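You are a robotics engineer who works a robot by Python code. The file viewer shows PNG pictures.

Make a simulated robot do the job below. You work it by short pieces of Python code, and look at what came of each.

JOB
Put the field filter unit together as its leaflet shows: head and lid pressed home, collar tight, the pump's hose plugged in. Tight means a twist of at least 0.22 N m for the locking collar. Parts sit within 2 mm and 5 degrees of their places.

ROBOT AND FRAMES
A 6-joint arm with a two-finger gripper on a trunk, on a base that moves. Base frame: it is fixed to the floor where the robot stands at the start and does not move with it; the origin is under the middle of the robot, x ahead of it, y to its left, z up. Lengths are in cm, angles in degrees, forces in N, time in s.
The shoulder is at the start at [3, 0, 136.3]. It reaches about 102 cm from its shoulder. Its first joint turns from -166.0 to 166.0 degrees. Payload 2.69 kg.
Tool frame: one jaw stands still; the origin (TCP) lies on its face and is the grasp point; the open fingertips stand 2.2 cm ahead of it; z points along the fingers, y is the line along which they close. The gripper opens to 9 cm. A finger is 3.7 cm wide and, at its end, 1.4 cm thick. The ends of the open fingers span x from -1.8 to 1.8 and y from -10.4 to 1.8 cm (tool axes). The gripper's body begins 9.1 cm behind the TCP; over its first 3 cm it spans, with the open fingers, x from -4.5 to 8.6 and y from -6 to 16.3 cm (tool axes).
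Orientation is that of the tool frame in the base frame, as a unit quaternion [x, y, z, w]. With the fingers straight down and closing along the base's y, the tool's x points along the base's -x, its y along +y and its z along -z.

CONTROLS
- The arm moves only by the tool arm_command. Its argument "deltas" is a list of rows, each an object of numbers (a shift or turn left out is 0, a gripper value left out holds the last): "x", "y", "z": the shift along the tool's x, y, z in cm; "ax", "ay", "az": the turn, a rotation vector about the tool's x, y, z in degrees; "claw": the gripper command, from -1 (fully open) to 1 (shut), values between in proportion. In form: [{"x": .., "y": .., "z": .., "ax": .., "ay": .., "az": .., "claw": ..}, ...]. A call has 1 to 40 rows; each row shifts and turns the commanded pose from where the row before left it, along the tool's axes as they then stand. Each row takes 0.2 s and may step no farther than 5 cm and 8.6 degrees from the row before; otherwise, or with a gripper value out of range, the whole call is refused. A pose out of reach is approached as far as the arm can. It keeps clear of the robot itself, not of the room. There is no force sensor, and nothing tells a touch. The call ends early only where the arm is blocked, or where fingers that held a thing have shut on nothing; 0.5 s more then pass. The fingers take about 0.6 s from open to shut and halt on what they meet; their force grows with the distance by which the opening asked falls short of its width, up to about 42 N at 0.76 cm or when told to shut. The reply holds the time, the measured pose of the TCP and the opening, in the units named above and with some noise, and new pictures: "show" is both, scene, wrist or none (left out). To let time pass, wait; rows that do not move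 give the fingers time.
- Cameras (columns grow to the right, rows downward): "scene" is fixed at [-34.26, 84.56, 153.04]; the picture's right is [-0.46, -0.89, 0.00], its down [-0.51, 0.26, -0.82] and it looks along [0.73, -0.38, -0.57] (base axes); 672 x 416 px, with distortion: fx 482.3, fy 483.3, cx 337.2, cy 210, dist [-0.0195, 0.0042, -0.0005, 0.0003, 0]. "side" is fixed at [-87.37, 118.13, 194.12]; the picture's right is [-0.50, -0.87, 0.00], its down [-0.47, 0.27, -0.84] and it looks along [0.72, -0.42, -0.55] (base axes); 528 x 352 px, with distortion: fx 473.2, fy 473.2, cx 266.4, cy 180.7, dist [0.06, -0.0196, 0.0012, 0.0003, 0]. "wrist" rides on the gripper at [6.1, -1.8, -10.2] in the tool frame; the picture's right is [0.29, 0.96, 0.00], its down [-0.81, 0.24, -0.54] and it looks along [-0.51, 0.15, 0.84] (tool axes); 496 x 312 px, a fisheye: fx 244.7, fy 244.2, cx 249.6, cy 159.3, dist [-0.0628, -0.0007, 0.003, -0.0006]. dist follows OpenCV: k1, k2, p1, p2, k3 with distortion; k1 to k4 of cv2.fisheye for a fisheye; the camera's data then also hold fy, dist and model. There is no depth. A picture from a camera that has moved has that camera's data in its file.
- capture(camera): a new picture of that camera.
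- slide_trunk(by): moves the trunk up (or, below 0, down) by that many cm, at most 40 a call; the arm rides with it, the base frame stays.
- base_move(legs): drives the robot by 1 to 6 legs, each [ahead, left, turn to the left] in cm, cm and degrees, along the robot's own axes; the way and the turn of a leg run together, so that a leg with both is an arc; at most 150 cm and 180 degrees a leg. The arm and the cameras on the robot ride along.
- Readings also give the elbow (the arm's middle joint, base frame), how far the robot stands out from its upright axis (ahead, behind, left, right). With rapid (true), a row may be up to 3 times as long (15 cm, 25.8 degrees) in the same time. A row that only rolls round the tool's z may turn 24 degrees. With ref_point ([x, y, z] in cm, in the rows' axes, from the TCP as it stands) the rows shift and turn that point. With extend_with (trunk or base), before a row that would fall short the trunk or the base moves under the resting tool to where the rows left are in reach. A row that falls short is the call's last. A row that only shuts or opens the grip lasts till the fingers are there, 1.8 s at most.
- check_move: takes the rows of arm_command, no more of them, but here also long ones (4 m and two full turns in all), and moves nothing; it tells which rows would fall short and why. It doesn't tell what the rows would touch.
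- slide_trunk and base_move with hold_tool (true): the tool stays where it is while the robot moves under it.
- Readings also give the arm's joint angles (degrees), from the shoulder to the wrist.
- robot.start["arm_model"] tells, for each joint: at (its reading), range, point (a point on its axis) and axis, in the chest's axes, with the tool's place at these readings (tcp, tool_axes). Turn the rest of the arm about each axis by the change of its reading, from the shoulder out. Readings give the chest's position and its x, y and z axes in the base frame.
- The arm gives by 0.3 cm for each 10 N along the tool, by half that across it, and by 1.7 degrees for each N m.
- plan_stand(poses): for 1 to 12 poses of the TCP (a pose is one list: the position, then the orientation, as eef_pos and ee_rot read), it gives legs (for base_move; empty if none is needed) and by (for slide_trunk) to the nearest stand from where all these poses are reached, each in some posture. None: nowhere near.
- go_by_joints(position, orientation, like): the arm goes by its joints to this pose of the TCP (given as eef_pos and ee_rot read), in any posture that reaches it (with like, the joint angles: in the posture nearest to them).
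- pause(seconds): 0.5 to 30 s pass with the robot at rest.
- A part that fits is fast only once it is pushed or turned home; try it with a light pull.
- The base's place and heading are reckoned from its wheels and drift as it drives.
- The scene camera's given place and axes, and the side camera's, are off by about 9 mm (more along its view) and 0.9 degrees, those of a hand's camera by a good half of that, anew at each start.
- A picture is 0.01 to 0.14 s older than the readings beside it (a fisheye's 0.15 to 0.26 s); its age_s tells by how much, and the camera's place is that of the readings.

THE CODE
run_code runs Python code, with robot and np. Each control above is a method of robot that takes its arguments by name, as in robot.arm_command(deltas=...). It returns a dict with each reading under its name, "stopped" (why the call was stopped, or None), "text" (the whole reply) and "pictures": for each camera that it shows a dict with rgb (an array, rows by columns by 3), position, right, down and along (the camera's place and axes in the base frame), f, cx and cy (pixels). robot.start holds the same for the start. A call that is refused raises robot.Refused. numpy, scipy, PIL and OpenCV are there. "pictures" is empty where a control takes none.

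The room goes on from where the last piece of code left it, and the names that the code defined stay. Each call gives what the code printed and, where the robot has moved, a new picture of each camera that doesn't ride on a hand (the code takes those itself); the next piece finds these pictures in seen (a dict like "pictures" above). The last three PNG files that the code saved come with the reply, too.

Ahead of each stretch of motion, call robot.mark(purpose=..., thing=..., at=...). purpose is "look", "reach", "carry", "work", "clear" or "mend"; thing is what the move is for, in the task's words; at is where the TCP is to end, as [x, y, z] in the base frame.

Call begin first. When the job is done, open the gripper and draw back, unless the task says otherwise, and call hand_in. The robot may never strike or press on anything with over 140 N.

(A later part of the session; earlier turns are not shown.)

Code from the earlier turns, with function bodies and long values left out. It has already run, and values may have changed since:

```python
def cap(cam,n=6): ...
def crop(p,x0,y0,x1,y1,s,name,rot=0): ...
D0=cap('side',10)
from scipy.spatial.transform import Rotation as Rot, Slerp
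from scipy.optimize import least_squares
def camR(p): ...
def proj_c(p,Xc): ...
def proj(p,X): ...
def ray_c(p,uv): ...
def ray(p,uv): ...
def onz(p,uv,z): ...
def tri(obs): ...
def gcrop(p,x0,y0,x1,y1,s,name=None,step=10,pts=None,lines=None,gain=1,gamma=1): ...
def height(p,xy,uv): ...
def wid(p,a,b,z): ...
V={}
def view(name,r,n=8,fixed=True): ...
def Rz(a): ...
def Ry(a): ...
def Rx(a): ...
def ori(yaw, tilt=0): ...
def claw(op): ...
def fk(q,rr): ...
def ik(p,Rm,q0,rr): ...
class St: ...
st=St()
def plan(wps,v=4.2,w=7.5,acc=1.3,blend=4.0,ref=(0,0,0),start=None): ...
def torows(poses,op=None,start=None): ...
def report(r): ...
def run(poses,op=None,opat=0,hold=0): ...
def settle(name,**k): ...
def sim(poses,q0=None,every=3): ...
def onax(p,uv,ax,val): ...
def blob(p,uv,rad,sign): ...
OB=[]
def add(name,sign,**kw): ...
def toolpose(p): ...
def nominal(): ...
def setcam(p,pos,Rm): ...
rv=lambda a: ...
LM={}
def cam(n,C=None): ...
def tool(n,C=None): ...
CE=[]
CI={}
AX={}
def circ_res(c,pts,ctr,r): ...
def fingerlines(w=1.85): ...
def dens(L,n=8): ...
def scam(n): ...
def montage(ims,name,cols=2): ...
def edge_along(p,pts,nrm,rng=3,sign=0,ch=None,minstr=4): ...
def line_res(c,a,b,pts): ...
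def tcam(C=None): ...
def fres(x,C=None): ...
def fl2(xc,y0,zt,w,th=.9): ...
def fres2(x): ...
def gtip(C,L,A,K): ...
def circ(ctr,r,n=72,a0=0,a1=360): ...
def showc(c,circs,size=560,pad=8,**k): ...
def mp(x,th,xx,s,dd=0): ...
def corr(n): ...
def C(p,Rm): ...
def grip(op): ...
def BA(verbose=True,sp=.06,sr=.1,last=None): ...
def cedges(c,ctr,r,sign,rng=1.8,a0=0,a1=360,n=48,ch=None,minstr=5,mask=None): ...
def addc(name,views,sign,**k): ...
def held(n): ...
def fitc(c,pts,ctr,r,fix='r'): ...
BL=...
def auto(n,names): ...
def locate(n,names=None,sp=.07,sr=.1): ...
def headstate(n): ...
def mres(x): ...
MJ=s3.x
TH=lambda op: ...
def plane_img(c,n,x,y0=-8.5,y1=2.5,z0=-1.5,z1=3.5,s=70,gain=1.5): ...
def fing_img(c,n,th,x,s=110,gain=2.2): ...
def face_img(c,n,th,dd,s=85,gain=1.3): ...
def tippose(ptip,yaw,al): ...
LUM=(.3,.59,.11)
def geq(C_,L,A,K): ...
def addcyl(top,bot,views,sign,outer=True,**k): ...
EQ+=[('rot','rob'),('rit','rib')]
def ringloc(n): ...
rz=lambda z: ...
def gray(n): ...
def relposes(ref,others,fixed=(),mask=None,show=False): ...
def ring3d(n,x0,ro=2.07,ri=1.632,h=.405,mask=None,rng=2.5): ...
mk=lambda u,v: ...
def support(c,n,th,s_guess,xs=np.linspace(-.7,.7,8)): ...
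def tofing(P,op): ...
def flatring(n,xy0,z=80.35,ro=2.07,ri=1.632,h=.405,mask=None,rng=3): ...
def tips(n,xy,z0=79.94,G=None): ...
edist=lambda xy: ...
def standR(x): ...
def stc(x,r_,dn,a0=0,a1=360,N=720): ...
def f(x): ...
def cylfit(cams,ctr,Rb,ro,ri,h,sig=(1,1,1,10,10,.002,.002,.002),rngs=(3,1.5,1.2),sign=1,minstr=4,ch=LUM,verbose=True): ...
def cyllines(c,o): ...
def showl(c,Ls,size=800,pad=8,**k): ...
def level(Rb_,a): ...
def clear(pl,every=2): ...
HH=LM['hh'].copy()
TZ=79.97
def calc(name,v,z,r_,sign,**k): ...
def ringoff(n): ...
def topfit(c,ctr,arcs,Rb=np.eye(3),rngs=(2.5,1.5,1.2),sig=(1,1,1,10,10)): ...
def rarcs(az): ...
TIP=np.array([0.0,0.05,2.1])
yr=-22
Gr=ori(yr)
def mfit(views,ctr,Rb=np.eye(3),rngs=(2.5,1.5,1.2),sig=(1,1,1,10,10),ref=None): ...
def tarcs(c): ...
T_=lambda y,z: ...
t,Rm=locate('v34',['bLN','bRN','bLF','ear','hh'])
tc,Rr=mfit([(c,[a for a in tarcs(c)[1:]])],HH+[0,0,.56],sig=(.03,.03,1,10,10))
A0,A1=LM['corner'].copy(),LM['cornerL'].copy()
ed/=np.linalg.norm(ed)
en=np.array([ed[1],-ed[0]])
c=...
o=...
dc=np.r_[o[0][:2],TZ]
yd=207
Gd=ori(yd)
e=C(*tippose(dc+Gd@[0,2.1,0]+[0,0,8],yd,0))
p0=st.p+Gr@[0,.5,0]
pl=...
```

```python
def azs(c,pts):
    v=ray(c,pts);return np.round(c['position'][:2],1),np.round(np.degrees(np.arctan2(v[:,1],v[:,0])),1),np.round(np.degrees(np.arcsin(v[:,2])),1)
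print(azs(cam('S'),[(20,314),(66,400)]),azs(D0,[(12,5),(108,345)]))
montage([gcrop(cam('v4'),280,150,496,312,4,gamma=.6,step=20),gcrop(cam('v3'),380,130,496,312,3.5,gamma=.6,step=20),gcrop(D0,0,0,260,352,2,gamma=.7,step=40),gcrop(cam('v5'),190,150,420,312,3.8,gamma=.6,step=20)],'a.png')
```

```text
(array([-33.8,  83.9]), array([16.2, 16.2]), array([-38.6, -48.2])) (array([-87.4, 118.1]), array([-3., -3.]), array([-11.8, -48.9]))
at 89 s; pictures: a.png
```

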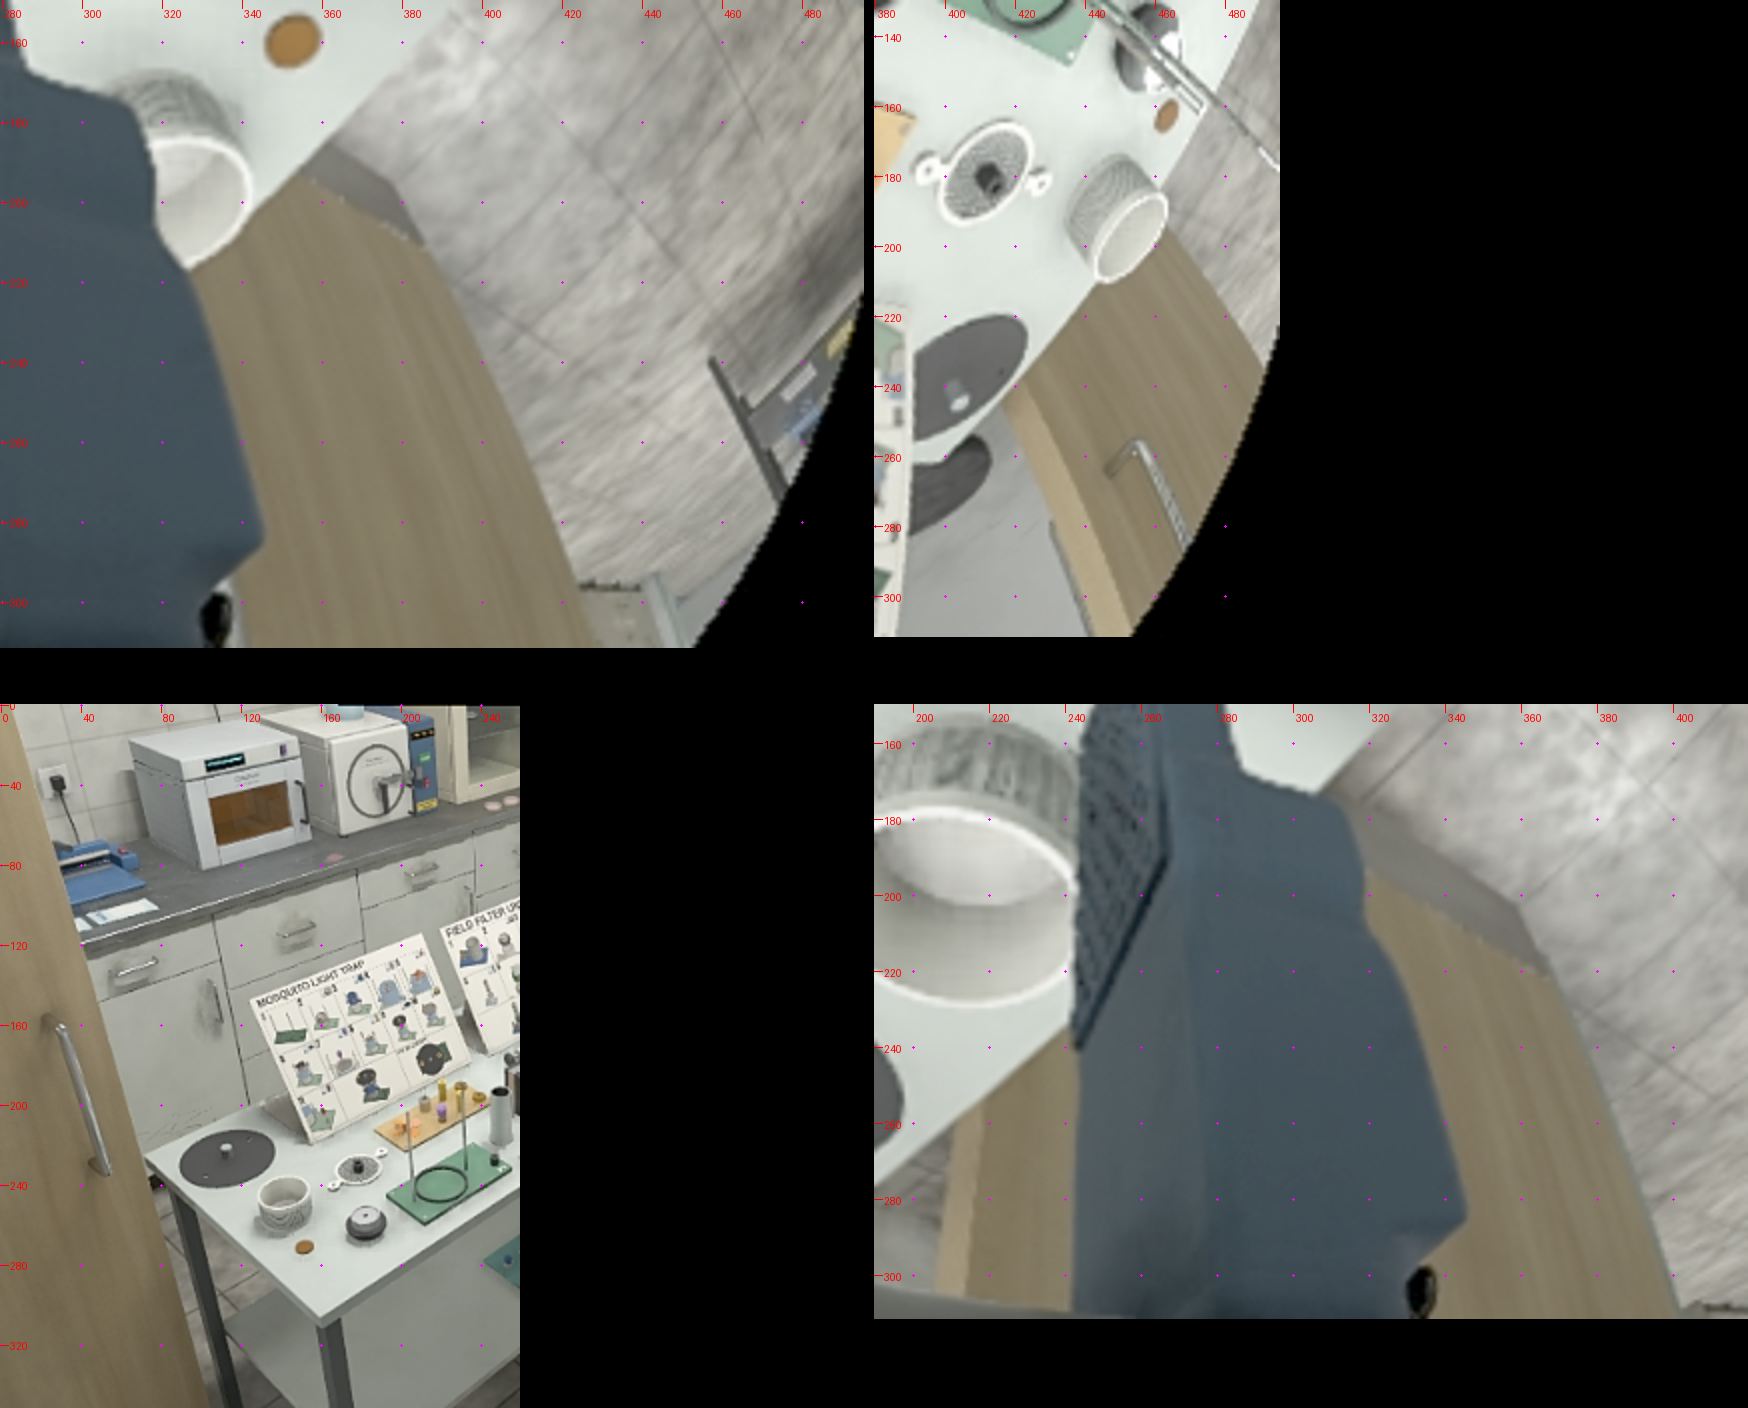

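```python
print('handle',tri([(D0,(52,232)),(cam('v3'),(455,256))]))
robot.mark(purpose='reach',thing='brown filter disc',at=[35.0,91.2,82.3])
run(pl,op=4.2,opat=8)
p=settle('v35');c=cam('v35')
gcrop(c,0,0,496,312,3,'a.png',step=20,pts=proj(c,np.array(list(LM.values()))))
```

```text
handle (array([ 54.8433, 117.9824,  92.6619]), [array([0.5, 0.9]), array([-0.1,  0.9])])
t 97.8 pos [35.21, 90.97, 89.95] err [-0.1   0.03  0.11] rot err [-0.05 -0.3   0.04] open 4.15 q [-63.3, 65.6, 0.0, 70.6, -0.3, 43.7, -142.8]  
v35 pos [35.21, 90.97, 89.93] err [-0.1   0.03  0.09] rot [-0.08 -0.42 -0.01] open 4.15
at 98 s; pictures: scene, side, a.png
```

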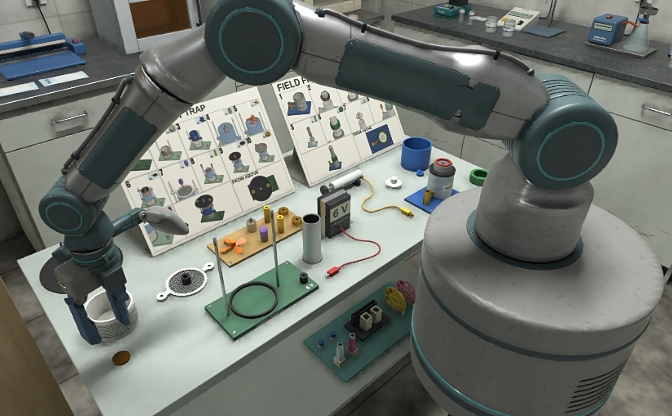

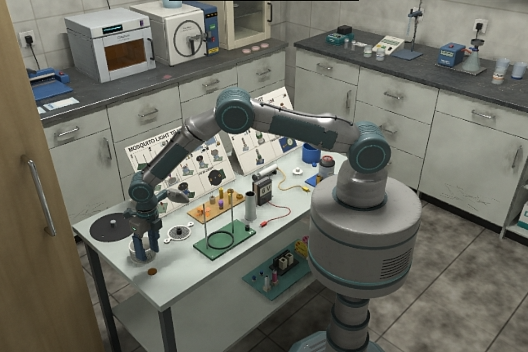

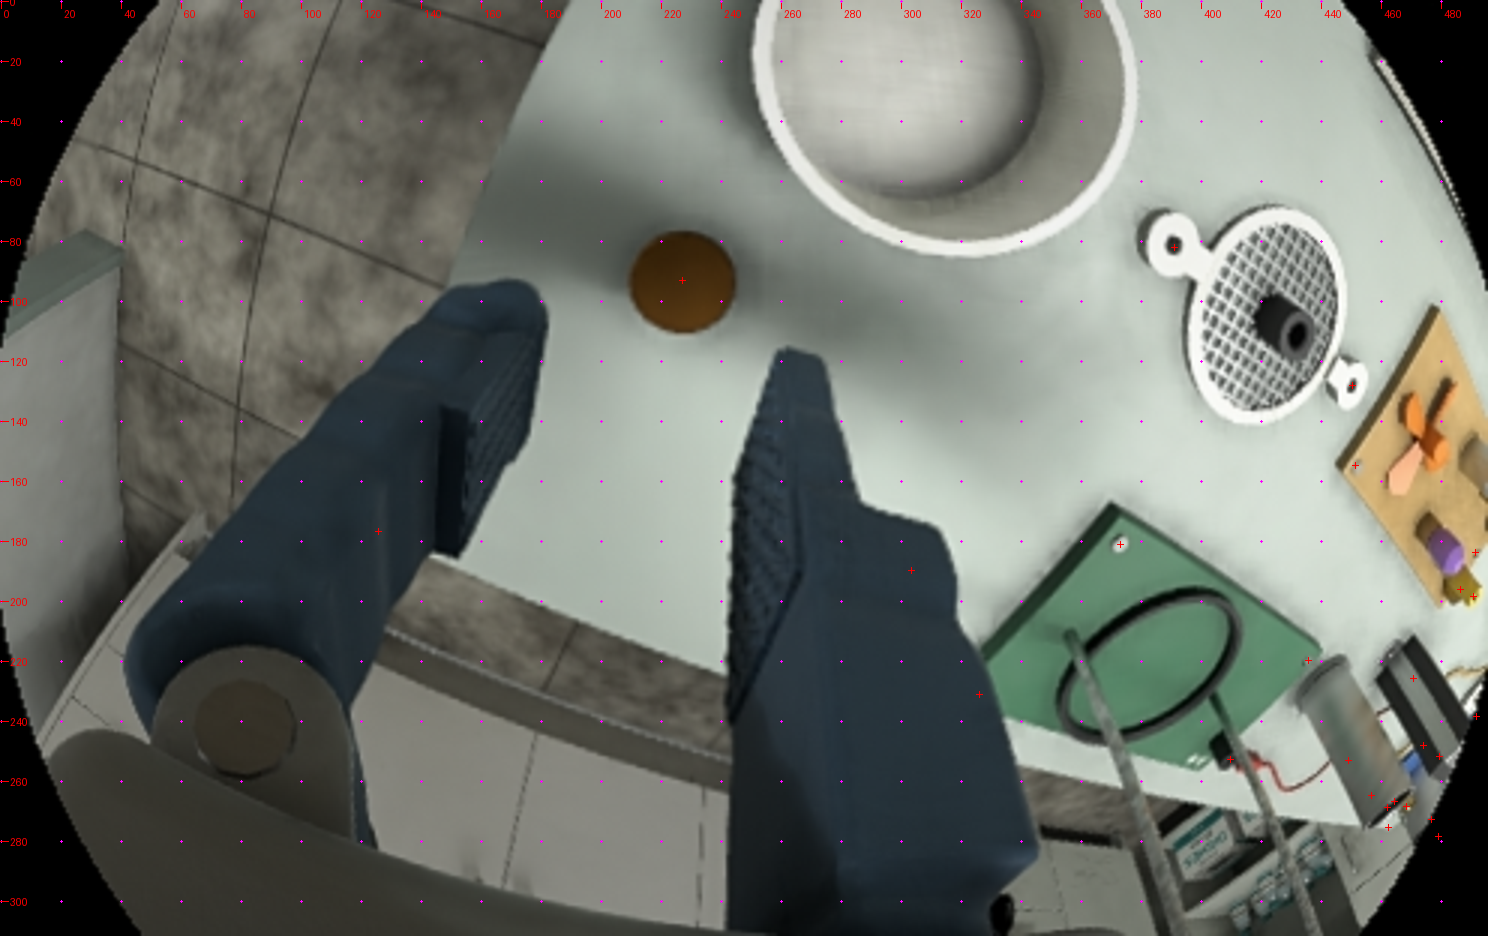

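```python
auto('v35',['ge1','ge2','gC']);OB[:]=[o for o in OB if o[0]!='disc']
CE[:]=[o for o in CE if o[0] not in('hrim','hfloor','hfl')];OB[:]=[o for o in OB if o[1] not in('v11','v12','v13','v29','v32')]
AX['disc']=dc[:2].copy();CI.update(dt=('disc',80.42,1.57),db=('disc',80.05,1.57));EQ+=[('dt','db')]
addcyl('dt','db',['S','v4','v35'],1,ch=LUM,rng=1.5)
Ls=BA(False,last=['v35']);HH=LM['hh'].copy();corr('v35');TIP=np.array([0,0,2.2])
dc=np.r_[AX['disc'],CI['db'][1]]
run(plan([C(*tippose(dc+Gd@[0,1.57+.45,0]+[0,0,.6],yd,0))],v=2,acc=.6))
p=settle('v36');auto('v36',['ge1','ge2','gC']);locate('v36');addcyl('dt','db',['v36'],1,ch=LUM,rng=2.5)
Ls=BA(False,last=['v35','v36']);c=cam('v36');t,Rm=tool('v36');dc=np.r_[AX['disc'],CI['db'][1]];print(Gd.T@(t+Rm@TIP-dc));corr('v36')
gcrop(c,0,0,496,312,3,'a.png',step=20,pts=proj(c,np.array(list(LM.values()))))
showc(c,[(dc,1.57),(np.r_[dc[:2],CI['dt'][1]],1.57)],size=900,pad=15,gamma=.6).save('b.png')
```

```text
v35 3 rms 0.11 [] [ 0.    0.01  0.    0.03 -0.02 -0.02]
    db 21 mean 0.01 rms 0.18
    dt 29 mean -0.01 rms 0.15
he [ 0.29 -0.12 -0.71  0.38 -0.08  0.03] +- [0.03 0.03 0.05 0.07 0.05 0.05]
fin [52.71  7.14] z 87.99 r 3.094 +- [0.04 0.03] 0.07 0.011
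rob [44.99 29.94] z 80.05 r 2.071 +- [0.03 0.03] 0.06 0.009
rot [44.99 29.94] z 80.45 r 2.070 +- [0.03 0.03] 0.06 0.009
rit [44.99 29.94] z 80.45 r 1.632 +- [0.03 0.03] 0.06 0.009
rib [44.99 29.94] z 80.05 r 1.631 +- [0.03 0.03] 0.06 0.009
db [34.18 92.8 ] z 80.10 r 1.561 +- [0.04 0.04] 0.08 0.013
dt [34.18 92.8 ] z 80.48 r 1.561 +- [0.04 0.04] 0.08 0.013
cmd-true [ 0.16 -0.09 -0.15] [0.09 0.39 0.01]
t 100.1 pos [35.15, 90.93, 82.7] err [-0.11  0.02 -0.06] rot err [-0.01 -0.25  0.06] open 4.15 q [-63.3, 73.6, 0.0, 66.2, 0.1, 40.0, -143.4]  
v36 pos [35.15, 90.95, 82.75] err [-0.11  0.04 -0.01] rot [-0.01 -0.47 -0.04] open 4.15
v36 loc [-0.03 -0.02  0.02 -0.01  0.01 -0.03] res [('ge1', [-0.1, -0.0]), ('ge2', [0.0, -0.0]), ('gC', [0.0, 0.1])]
v35 3 rms 0.12 [] [ 0.02  0.02 -0.    0.03 -0.03 -0.04]
    db 21 mean 0.06 rms 0.19
    dt 29 mean 0.01 rms 0.16
v36 3 rms 0.04 [] [-0.03 -0.02  0.01  0.    0.01  0.01]
    db 18 mean -0.03 rms 0.14
    dt 23 mean -0.12 rms 0.38
he [ 0.28 -0.11 -0.71  0.38 -0.08  0.03] +- [0.03 0.03 0.05 0.07 0.05 0.04]
fin [52.72  7.14] z 87.99 r 3.094 +- [0.04 0.03] 0.07 0.011
rob [44.99 29.94] z 80.04 r 2.071 +- [0.03 0.03] 0.06 0.009
rot [44.99 29.94] z 80.45 r 2.070 +- [0.03 0.03] 0.06 0.009
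rit [44.99 29.94] z 80.45 r 1.632 +- [0.03 0.03] 0.06 0.009
rib [44.99 29.94] z 80.04 r 1.632 +- [0.03 0.03] 0.06 0.009
db [34.2  92.82] z 80.08 r 1.565 +- [0.03 0.03] 0.08 0.012
dt [34.2  92.82] z 80.45 r 1.565 +- [0.03 0.03] 0.07 0.012
[-0.0373  2.0414 -0.481 ]
cmd-true [ 0.16 -0.06 -0.01] [-0.06  0.39 -0.03]
at 101 s; pictures: scene, side, a.png, b.png
```

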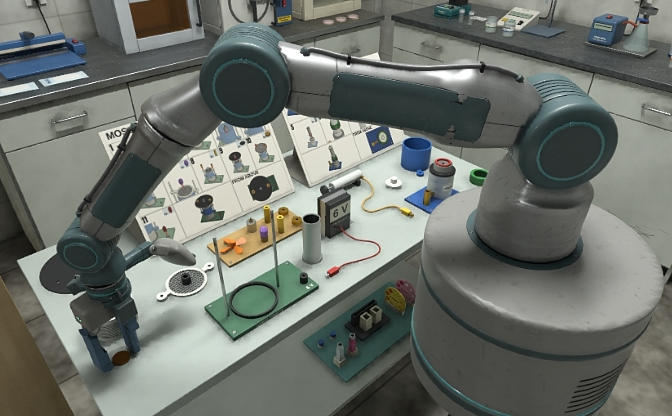

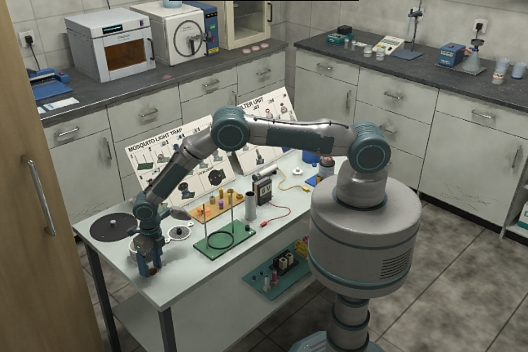

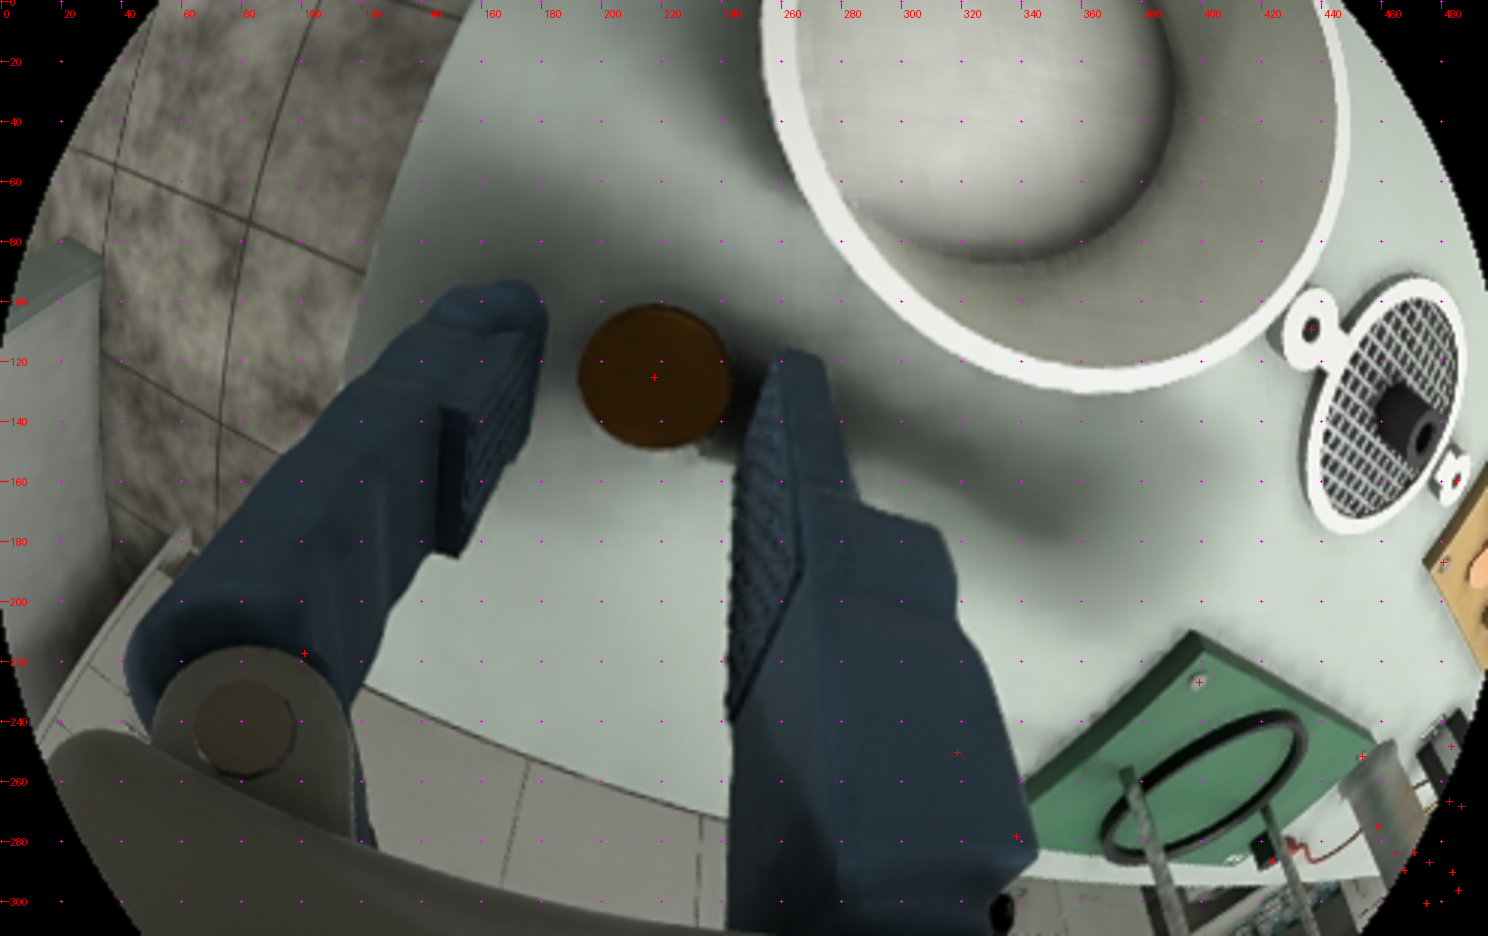

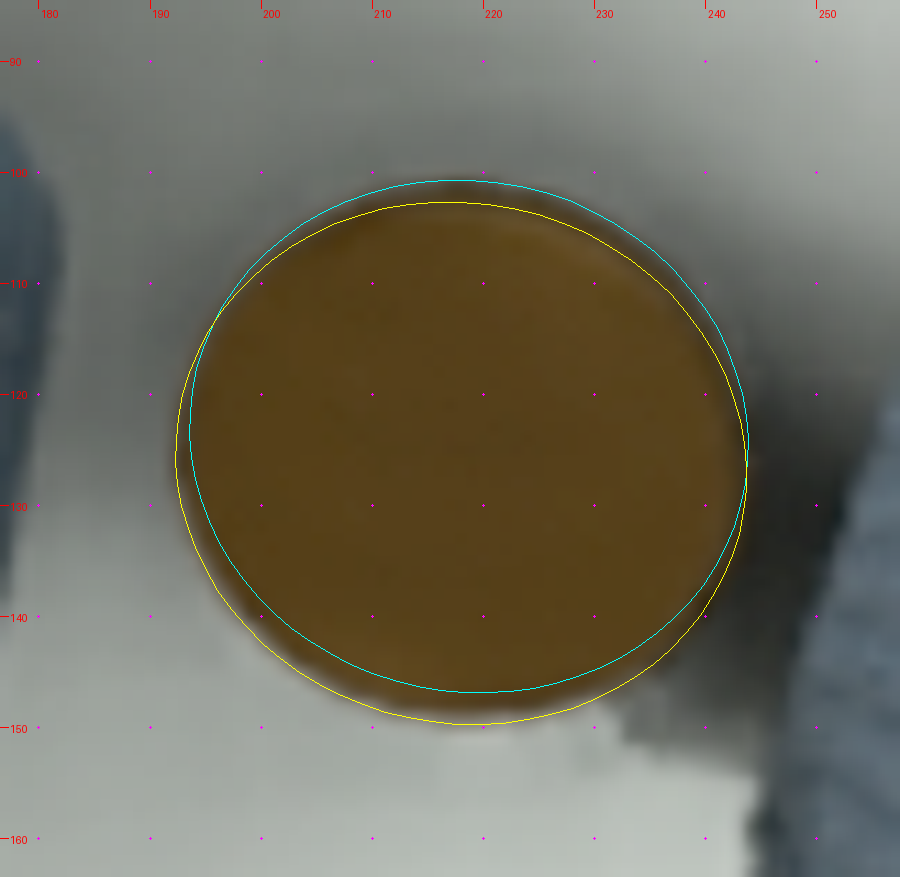

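```python
def dstate(n,xy0,mask=None):
    t,Rm=locate(n,['ge2','gC']);c=cam(n)
    g=c['f32'];m=((g[...,0]-g[...,2])>.45*g[...,0]+3).astype(np.uint8);m[:60]=0;m[200:]=0;m[:,:150]=0;m[:,300:]=0
    ys,xs=np.nonzero(m);xy=onz(c,(xs.mean(),ys.mean()),80.27)[:2] if len(xs)>300 else xy0
    xy=flatring(n,xy,z=80.45,ro=1.565,ri=0,h=.37,mask=mask);o=np.r_[xy,80.06];op=V[n]['r']['opening']
    print('tilt',np.round(np.degrees(Rot.from_matrix(Gd.T@Rm).as_rotvec()),2),'fixed tip',np.round(Gd.T@(t+Rm@TIP-o),2),'moving centre',np.round(Gd.T@(t+Rm@mp(MJ,TH(op),0,9.15,-.63)-o),2),'cmd-true',np.round(st.p-t,2),'to edge %.2f'%((A1[:2]-xy)@ed));return xy
A1=LM['cornerL'].copy()
run(plan([C(*tippose(dc+Gd@[0,1.57+.3,0]+[0,0,-.22],yd,0))],v=.3,acc=.3))
p=settle('v37');dxy=dstate('v36',dc[:2]);dxy=dstate('v37',dc[:2])
showc(scam('v37'),[(dc,.05)],size=900,pad=30,gamma=.7).save('b.png')
```

```text
t 101.5 pos [35.04, 91.12, 82.12] err [-0.17  0.03  0.07] rot err [ 0.28 -0.34  0.1 ] open 4.15 q [-63.4, 74.3, 0.0, 65.5, 0.1, 40.0, -143.3]  
v37 pos [35.04, 91.1, 82.11] err [-0.17  0.01  0.06] rot [ 0.23 -0.37  0.01] open 4.15
v36 loc [-0.03 -0.02  0.01 -0.01 -0.    0.01] res [('ge1', [-0.1, 0.0]), ('ge2', [0.1, -0.0]), ('gC', [0.0, 0.0])]
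v36 flat [34.2  92.82] rms 0.22 72
tilt [ 0.12  0.07 -0.04] fixed tip [-0.04  2.04 -0.5 ] moving centre [-0.04 -2.97 -1.94] cmd-true [ 0.12  0.11 -0.71] to edge 6.88
v37 loc [ 0.04 -0.05  0.09 -0.04 -0.02  0.  ] res [('ge2', [0.1, 0.0]), ('gC', [0.1, 0.0])]
v37 flat [34.19 92.84] rms 0.25 63
tilt [ 0.15  0.06 -0.03] fixed tip [-0.02  1.92  0.02] moving centre [-0.02 -3.09 -1.41] cmd-true [ 0.17 -0.03 -0.18] to edge 6.86
at 102 s; pictures: scene, side, b.png
```

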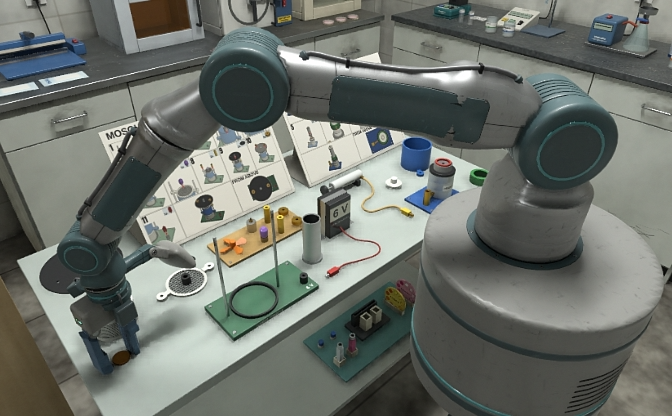

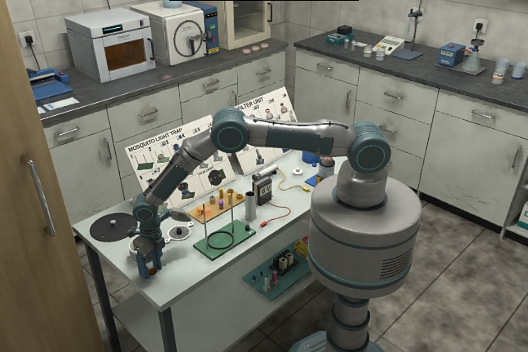

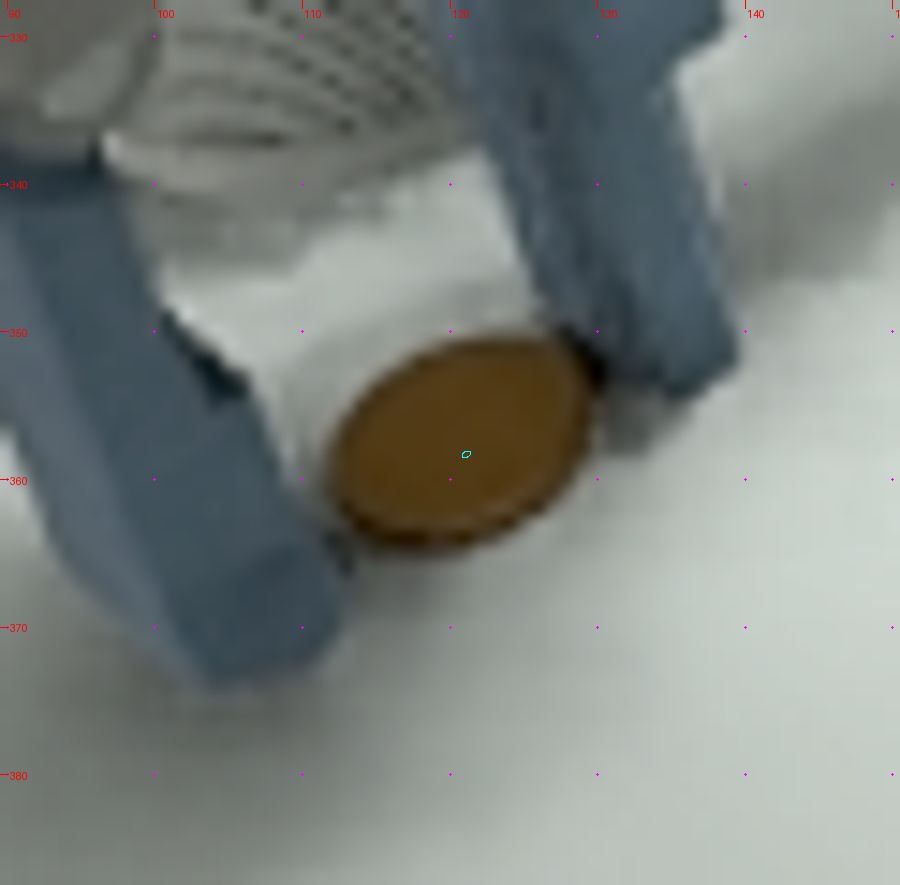

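```python
dv=-(Gd@[0,1,0]);Ld=(6.86-1.0)/(dv[:2]@ed)
robot.mark(purpose='work',thing='brown filter disc',at=(st.p+dv*(Ld+.35)).tolist())
run(plan([(st.p+[0,0,.13]+dv*.2,st.R),(st.p+[0,0,.15]+dv*1.2,st.R)],v=.35,acc=.2,blend=0))
p=settle('v38');dxy=dstate('v38',dxy)
gcrop(cam('v38'),150,80,280,170,8,'a.png',gamma=.6)
```

```text
t 103.5 pos [34.51, 92.14, 82.22] err [-0.16 -0.02  0.02] rot err [ 0.28 -0.34 -0.01] open 4.15 q [-64.1, 75.1, 0.0, 63.3, 0.0, 41.3, -142.5]  
v38 pos [34.51, 92.14, 82.23] err [-0.16 -0.02  0.03] rot [ 0.15 -0.4  -0.03] open 4.15
v38 loc [ 0.08  0.03  0.02 -0.02  0.01  0.05] res [('ge2', [-0.0, -0.1]), ('gC', [0.1, 0.1])]
v38 flat [33.78 93.56] rms 0.28 66
tilt [ 0.13  0.03 -0.06] fixed tip [ 0.07  1.58 -0.05] moving centre [ 0.06 -3.43 -1.49] cmd-true [ 0.11 -0.03 -0.11] to edge 6.05
at 104 s; pictures: scene, side, a.png
```

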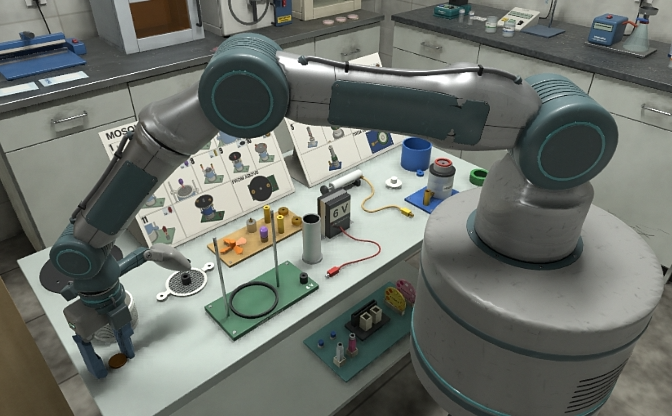

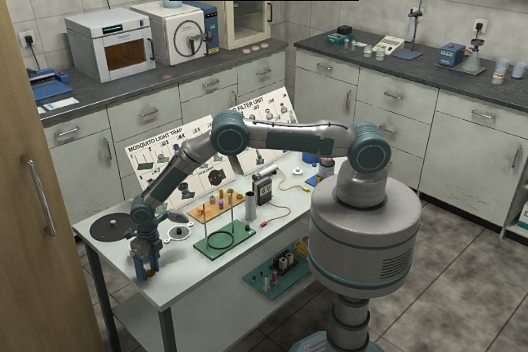

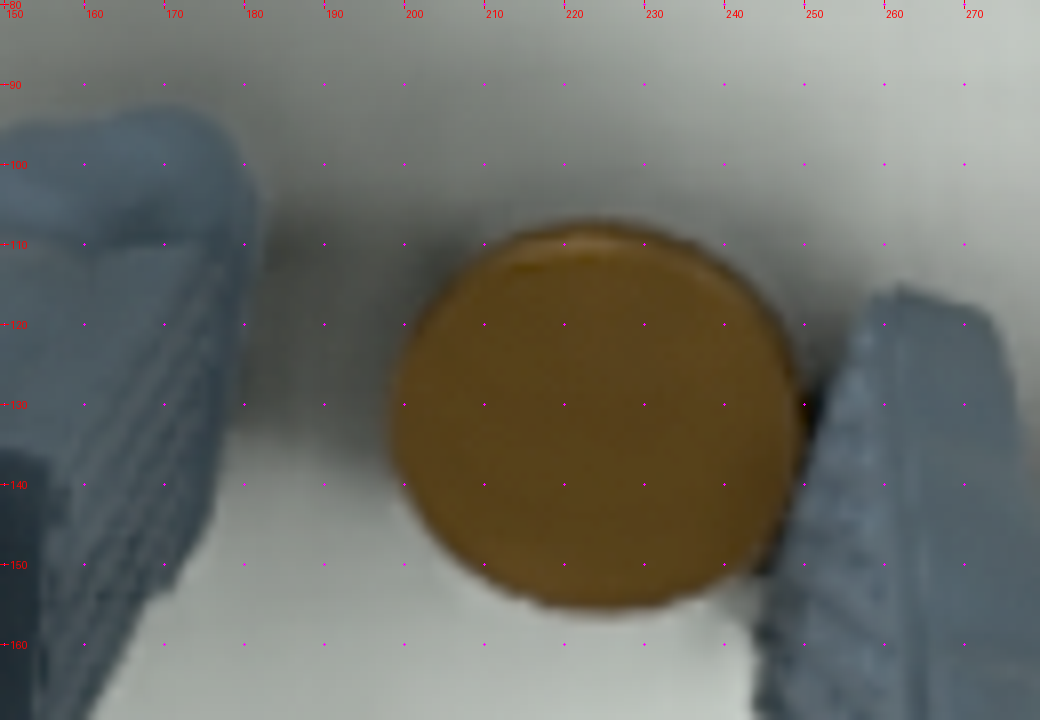

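```python
run(plan([(st.p+dv*(6.05-2.1)/(dv[:2]@ed),st.R)],v=.5,acc=.2),op=3.6)
p=settle('v39');dxy=dstate('v39',dxy);c=cam('v39')
EL=np.array([np.r_[A1[:2]+en*s_,80.06] for s_ in np.arange(0,30,.5)])
gcrop(c,100,20,330,220,5,'a.png',gamma=.6,lines=[proj(c,EL)])
```

```text
t 106.6 pos [32.66, 95.8, 82.2] err [-0.18  0.05 -0.  ] rot err [ 0.14 -0.26  0.1 ] open 3.55 q [-66.8, 78.9, 0.0, 54.3, 0.0, 46.6, -139.9]  
v39 pos [32.69, 95.76, 82.22] err [-0.15  0.01  0.02] rot [ 0.01 -0.31  0.01] open 3.55
skip ge2
v39 loc [-0.02  0.01 -0.01  0.01  0.   -0.01] res [('gC', [-0.0, -0.0])]
v39 flat [31.93 97.2 ] rms 0.34 66
tilt [ 0.08 -0.09 -0.02] fixed tip [-0.03  1.59  0.01] moving centre [-0.03 -2.84 -1.42] cmd-true [ 0.21 -0.02 -0.05] to edge 2.05
at 107 s; pictures: scene, side, a.png
```

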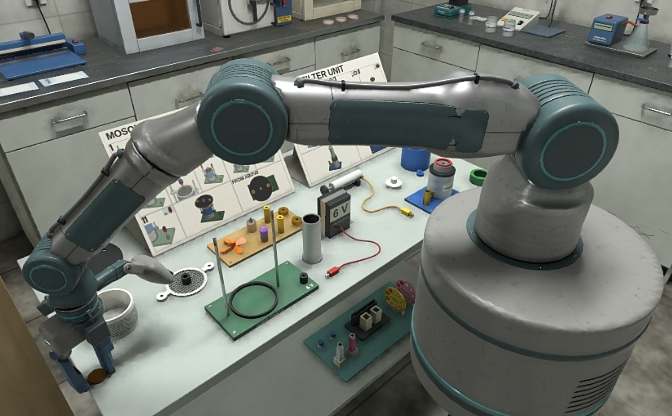

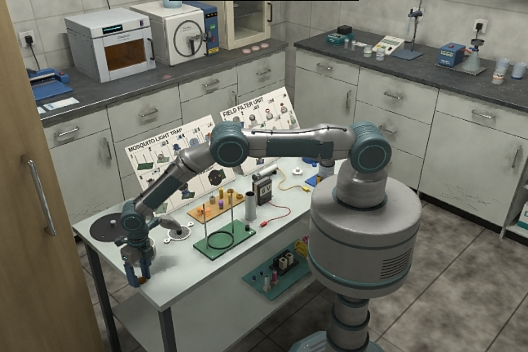

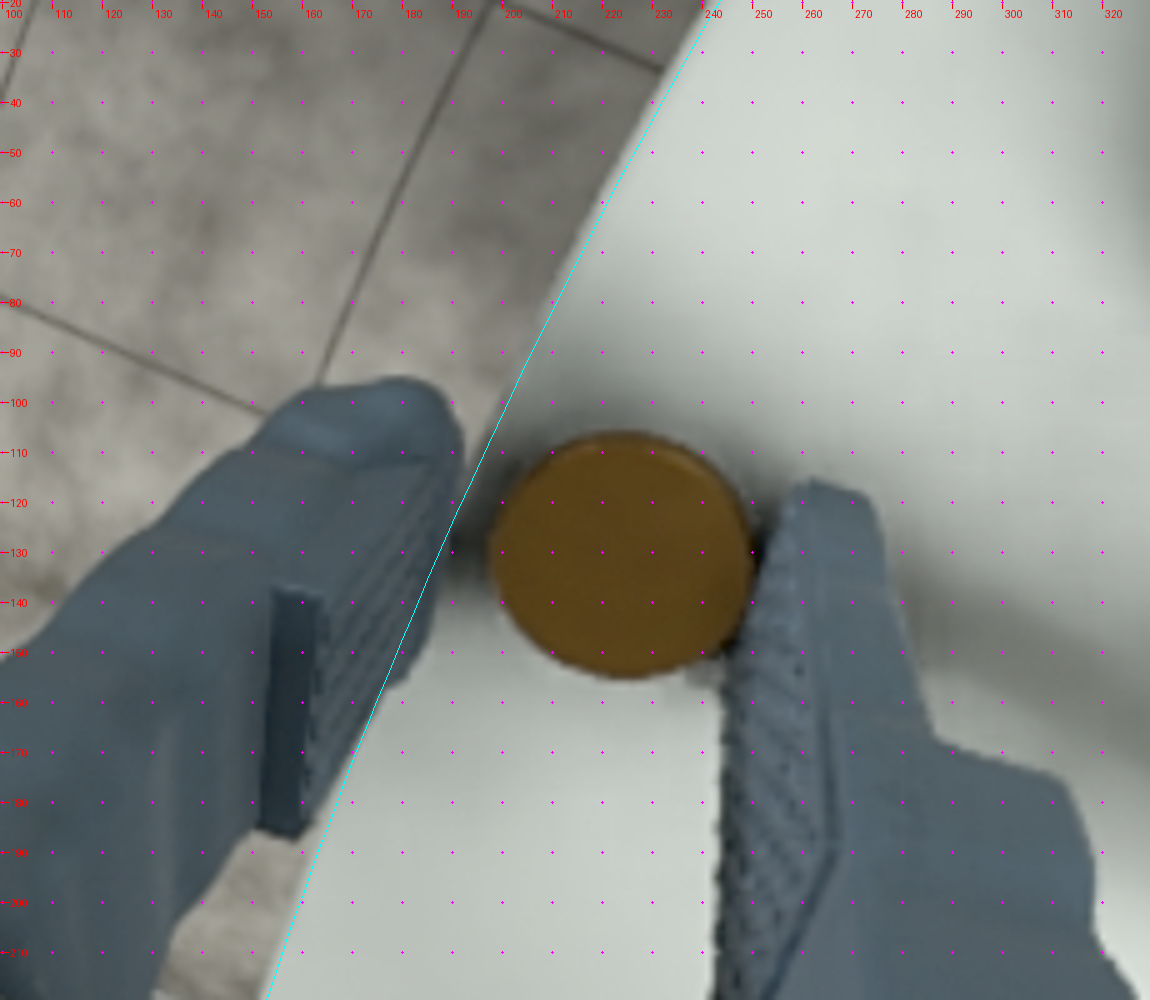

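```python
corr('v39');t,Rm=tool('v39');tp_=t+Rm@TIP;tp_[2]=80.06
e1=C(*tippose(tp_+dv*1.05,yd,0));e2=C(*tippose(tp_+dv*1.05+[0,0,.03],yd,16))
pl=plan([e1],v=.4,acc=.2);pl+=plan([e2],ref=TIP,v=1,w=4,acc=.4,start=e1)
sim(pl,every=2);print(robot.check_move(deltas=torows(pl))['text']);clear(pl[-1:])
```

```text
cmd-true [ 0.21 -0.02 -0.05] [-0.09  0.28 -0.04]
0 [32.8 95.8 82.2] [ -66.   80.   53.    1.   47. -141.] 0.0
2 [32.5 96.4 82.2] [ -67.   80.   52.    1.   48. -140.] 0.0
4 [32.4 96.7 82.2] [ -67.   81.   51.    1.   49. -140.] 0.0
6 [32.3 96.9 82.6] [ -68.   82.   47.   -2.   53. -137.] 0.0
8 [32.  97.3 83.5] [ -70.   87.   36.   -7.   65. -133.] 0.0
10 [31.8 97.7 84.2] [ -71.   98.   12.  -10.   82. -133.] 0.03
11 [31.8 97.8 84.3] [ -71.   97.   12.  -11.   82. -133.] 0.23
every row is in reach
0 lowest body point [ 32.1 107.2  91.3] min dist to robot axis 62.2
at 107 s; pictures: scene, side
```

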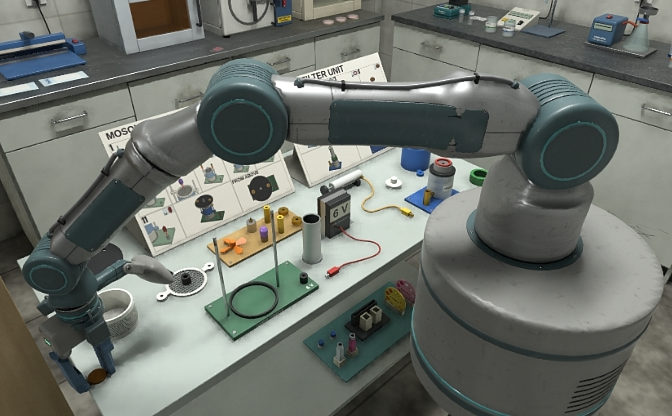

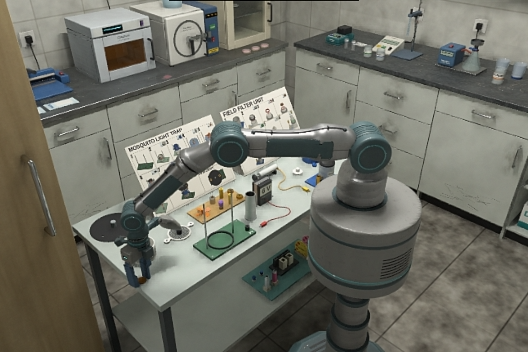

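```python
e1=C(*tippose(tp_+dv*1.1,yd,0));e3=C(*tippose(tp_+dv*.8+[0,0,1.2],yd,0))
pl=plan([e1],v=.4,acc=.2)+[e1,C(*tippose(tp_+dv*.85+[0,0,.15],yd,0))];pl+=plan([e3],v=.7,acc=.6,start=pl[-1])
run(pl)
robot.mark(purpose='reach',thing='brown filter disc',at=tippose(tp_+dv*1.0,yd,16)[0].tolist())
r=robot.slide_trunk(by=-15,hold_tool=True);st.r=r;report(r);print(r['text'])
p=settle('v40');dxy=dstate('v40',dxy+dv[:2]*1.1);c=cam('v40')
gcrop(c,0,0,496,312,3,'a.png',step=20,gamma=.8,lines=[proj(c,EL)],pts=proj(c,np.array(list(LM.values()))))
```

```text
t 109.3 pos [32.38, 96.49, 83.44] err [-0.09  0.03  0.03] rot err [ 0.31 -0.23  0.11] open 3.55 q [-67.2, 78.3, 0.0, 53.3, 0.1, 48.1, -139.5]  
t 112.2 pos [32.23, 96.44, 83.5] err [-0.24 -0.02  0.09] rot err [ 0.17 -0.14  0.11] open 3.55 q [-67.2, 62.9, 0.0, 61.3, 0.1, 55.5, -139.5]  
time_s: 112.2
eef_pos: [32.23, 96.44, 83.5]
ee_rot: [0.972, 0.234, -0.001, -0.001]
opening: 3.55
joint angles: [-67.2, 62.9, 0.0, 61.3, 0.1, 55.5, -139.5]
elbow: [19.5, 65.37, 125.65]
trunk travel left (down, up): [-17.1, 36.9]
robot x, y, heading: [2.32, 30.36, 0.2]
stands out: [40.6, 27.0, 72.7, 27.0]
chest position: [2.3, 30.68, 110.41]
chest axes: [[1.0, 0.0073, -0.0019], [-0.0073, 1.0, -0.0036], [0.0019, 0.0036, 1.0]]
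v40 pos [32.23, 96.44, 83.49] err [-0.24 -0.02  0.08] rot [ 0.05 -0.22  0.07] open 3.55
skip ge2
v40 loc [ 0.03  0.    0.   -0.   -0.    0.02] res [('gC', [0.0, -0.0])]
v40 flat [31.42 98.25] rms 0.18 71
tilt [ 0.06 -0.08 -0.08] fixed tip [-0.05  1.95 -1.25] moving centre [-0.05 -2.48 -2.68] cmd-true [ 0.21 -0.03 -0.1 ] to edge 0.90
at 113 s; pictures: scene, side, a.png
```

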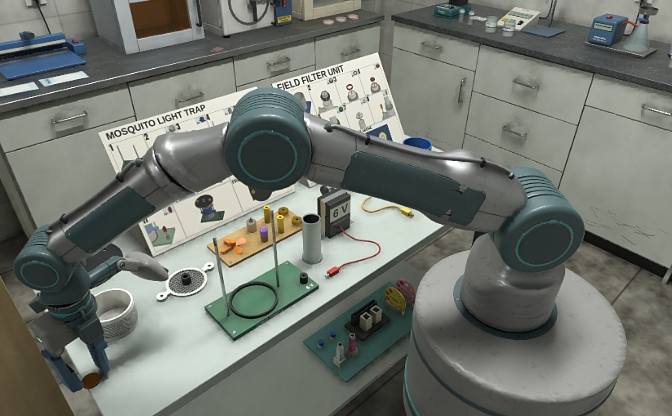

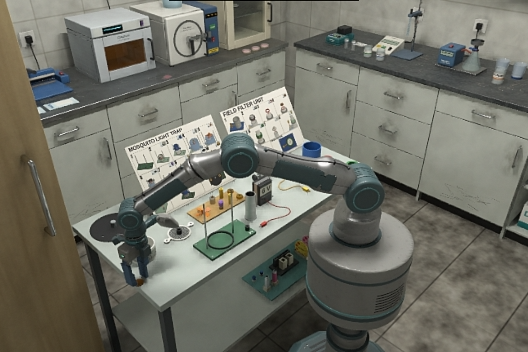

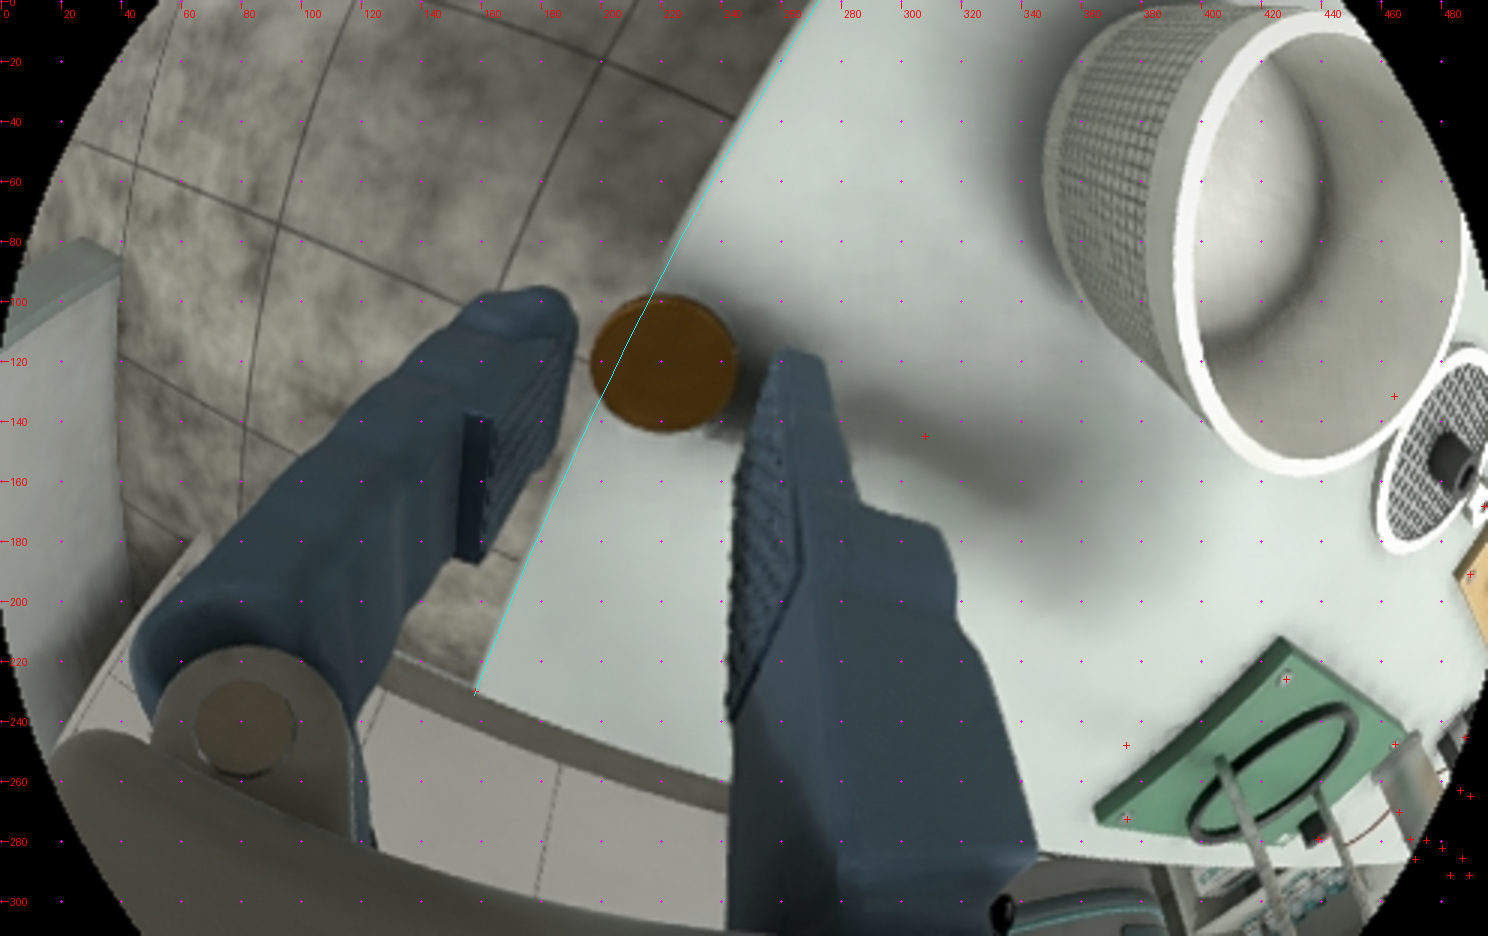

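```python
corr('v40');d0=np.r_[dxy,80.06]
def R_(e,ref=TIP): return (e[0]+e[1]@ref,e[1])
pl=plan([R_(C(*tippose(d0+Gd@[0,1.85,0]+[0,0,1.1],yd,16))),R_(C(*tippose(d0+Gd@[0,1.8,0]+[0,0,.05],yd,16)))],ref=TIP,v=.5,w=4,acc=.25,blend=.2)
sim(pl[-1:]);print(robot.check_move(deltas=torows(pl))['text'])
run(pl)
p=settle('v41');dxy=dstate('v41',dxy);c=cam('v41')
montage([gcrop(c,150,80,280,170,7,gamma=.6,lines=[proj(c,EL)]),showc(scam('v41'),[(d0,.05)],size=700,pad=30,gamma=.7)],'a.png')
```

```text
cmd-true [ 0.21 -0.03 -0.1 ] [-0.11  0.18 -0.12]
0 [32.2 97.2 82.1] [ -71.   76.   38.  -11.   78. -132.] 0.0
every row is in reach
t 114.7 pos [32.08, 97.27, 82.09] err [-0.09  0.11 -0.03] rot err [-0.08 -0.19 -0.03] open 3.55 q [-71.4, 75.8, 0.0, 37.5, -11.6, 78.4, -131.6]  
v41 pos [32.09, 97.27, 82.06] err [-0.08  0.11 -0.06] rot [-0.11 -0.24 -0.09] open 3.55
skip ge2
v41 loc [ 0.03 -0.02  0.07 -0.05 -0.02  0.02] res [('gC', [0.1, 0.1])]
v41 flat [31.49 98.21] rms 0.31 71
tilt [-16.25  -0.09   0.15] fixed tip [0.05 1.73 0.01] moving centre [ 0.06 -2.92 -0.11] cmd-true [ 0.12 -0.07 -0.03] to edge 0.96
at 115 s; pictures: scene, side, a.png
```

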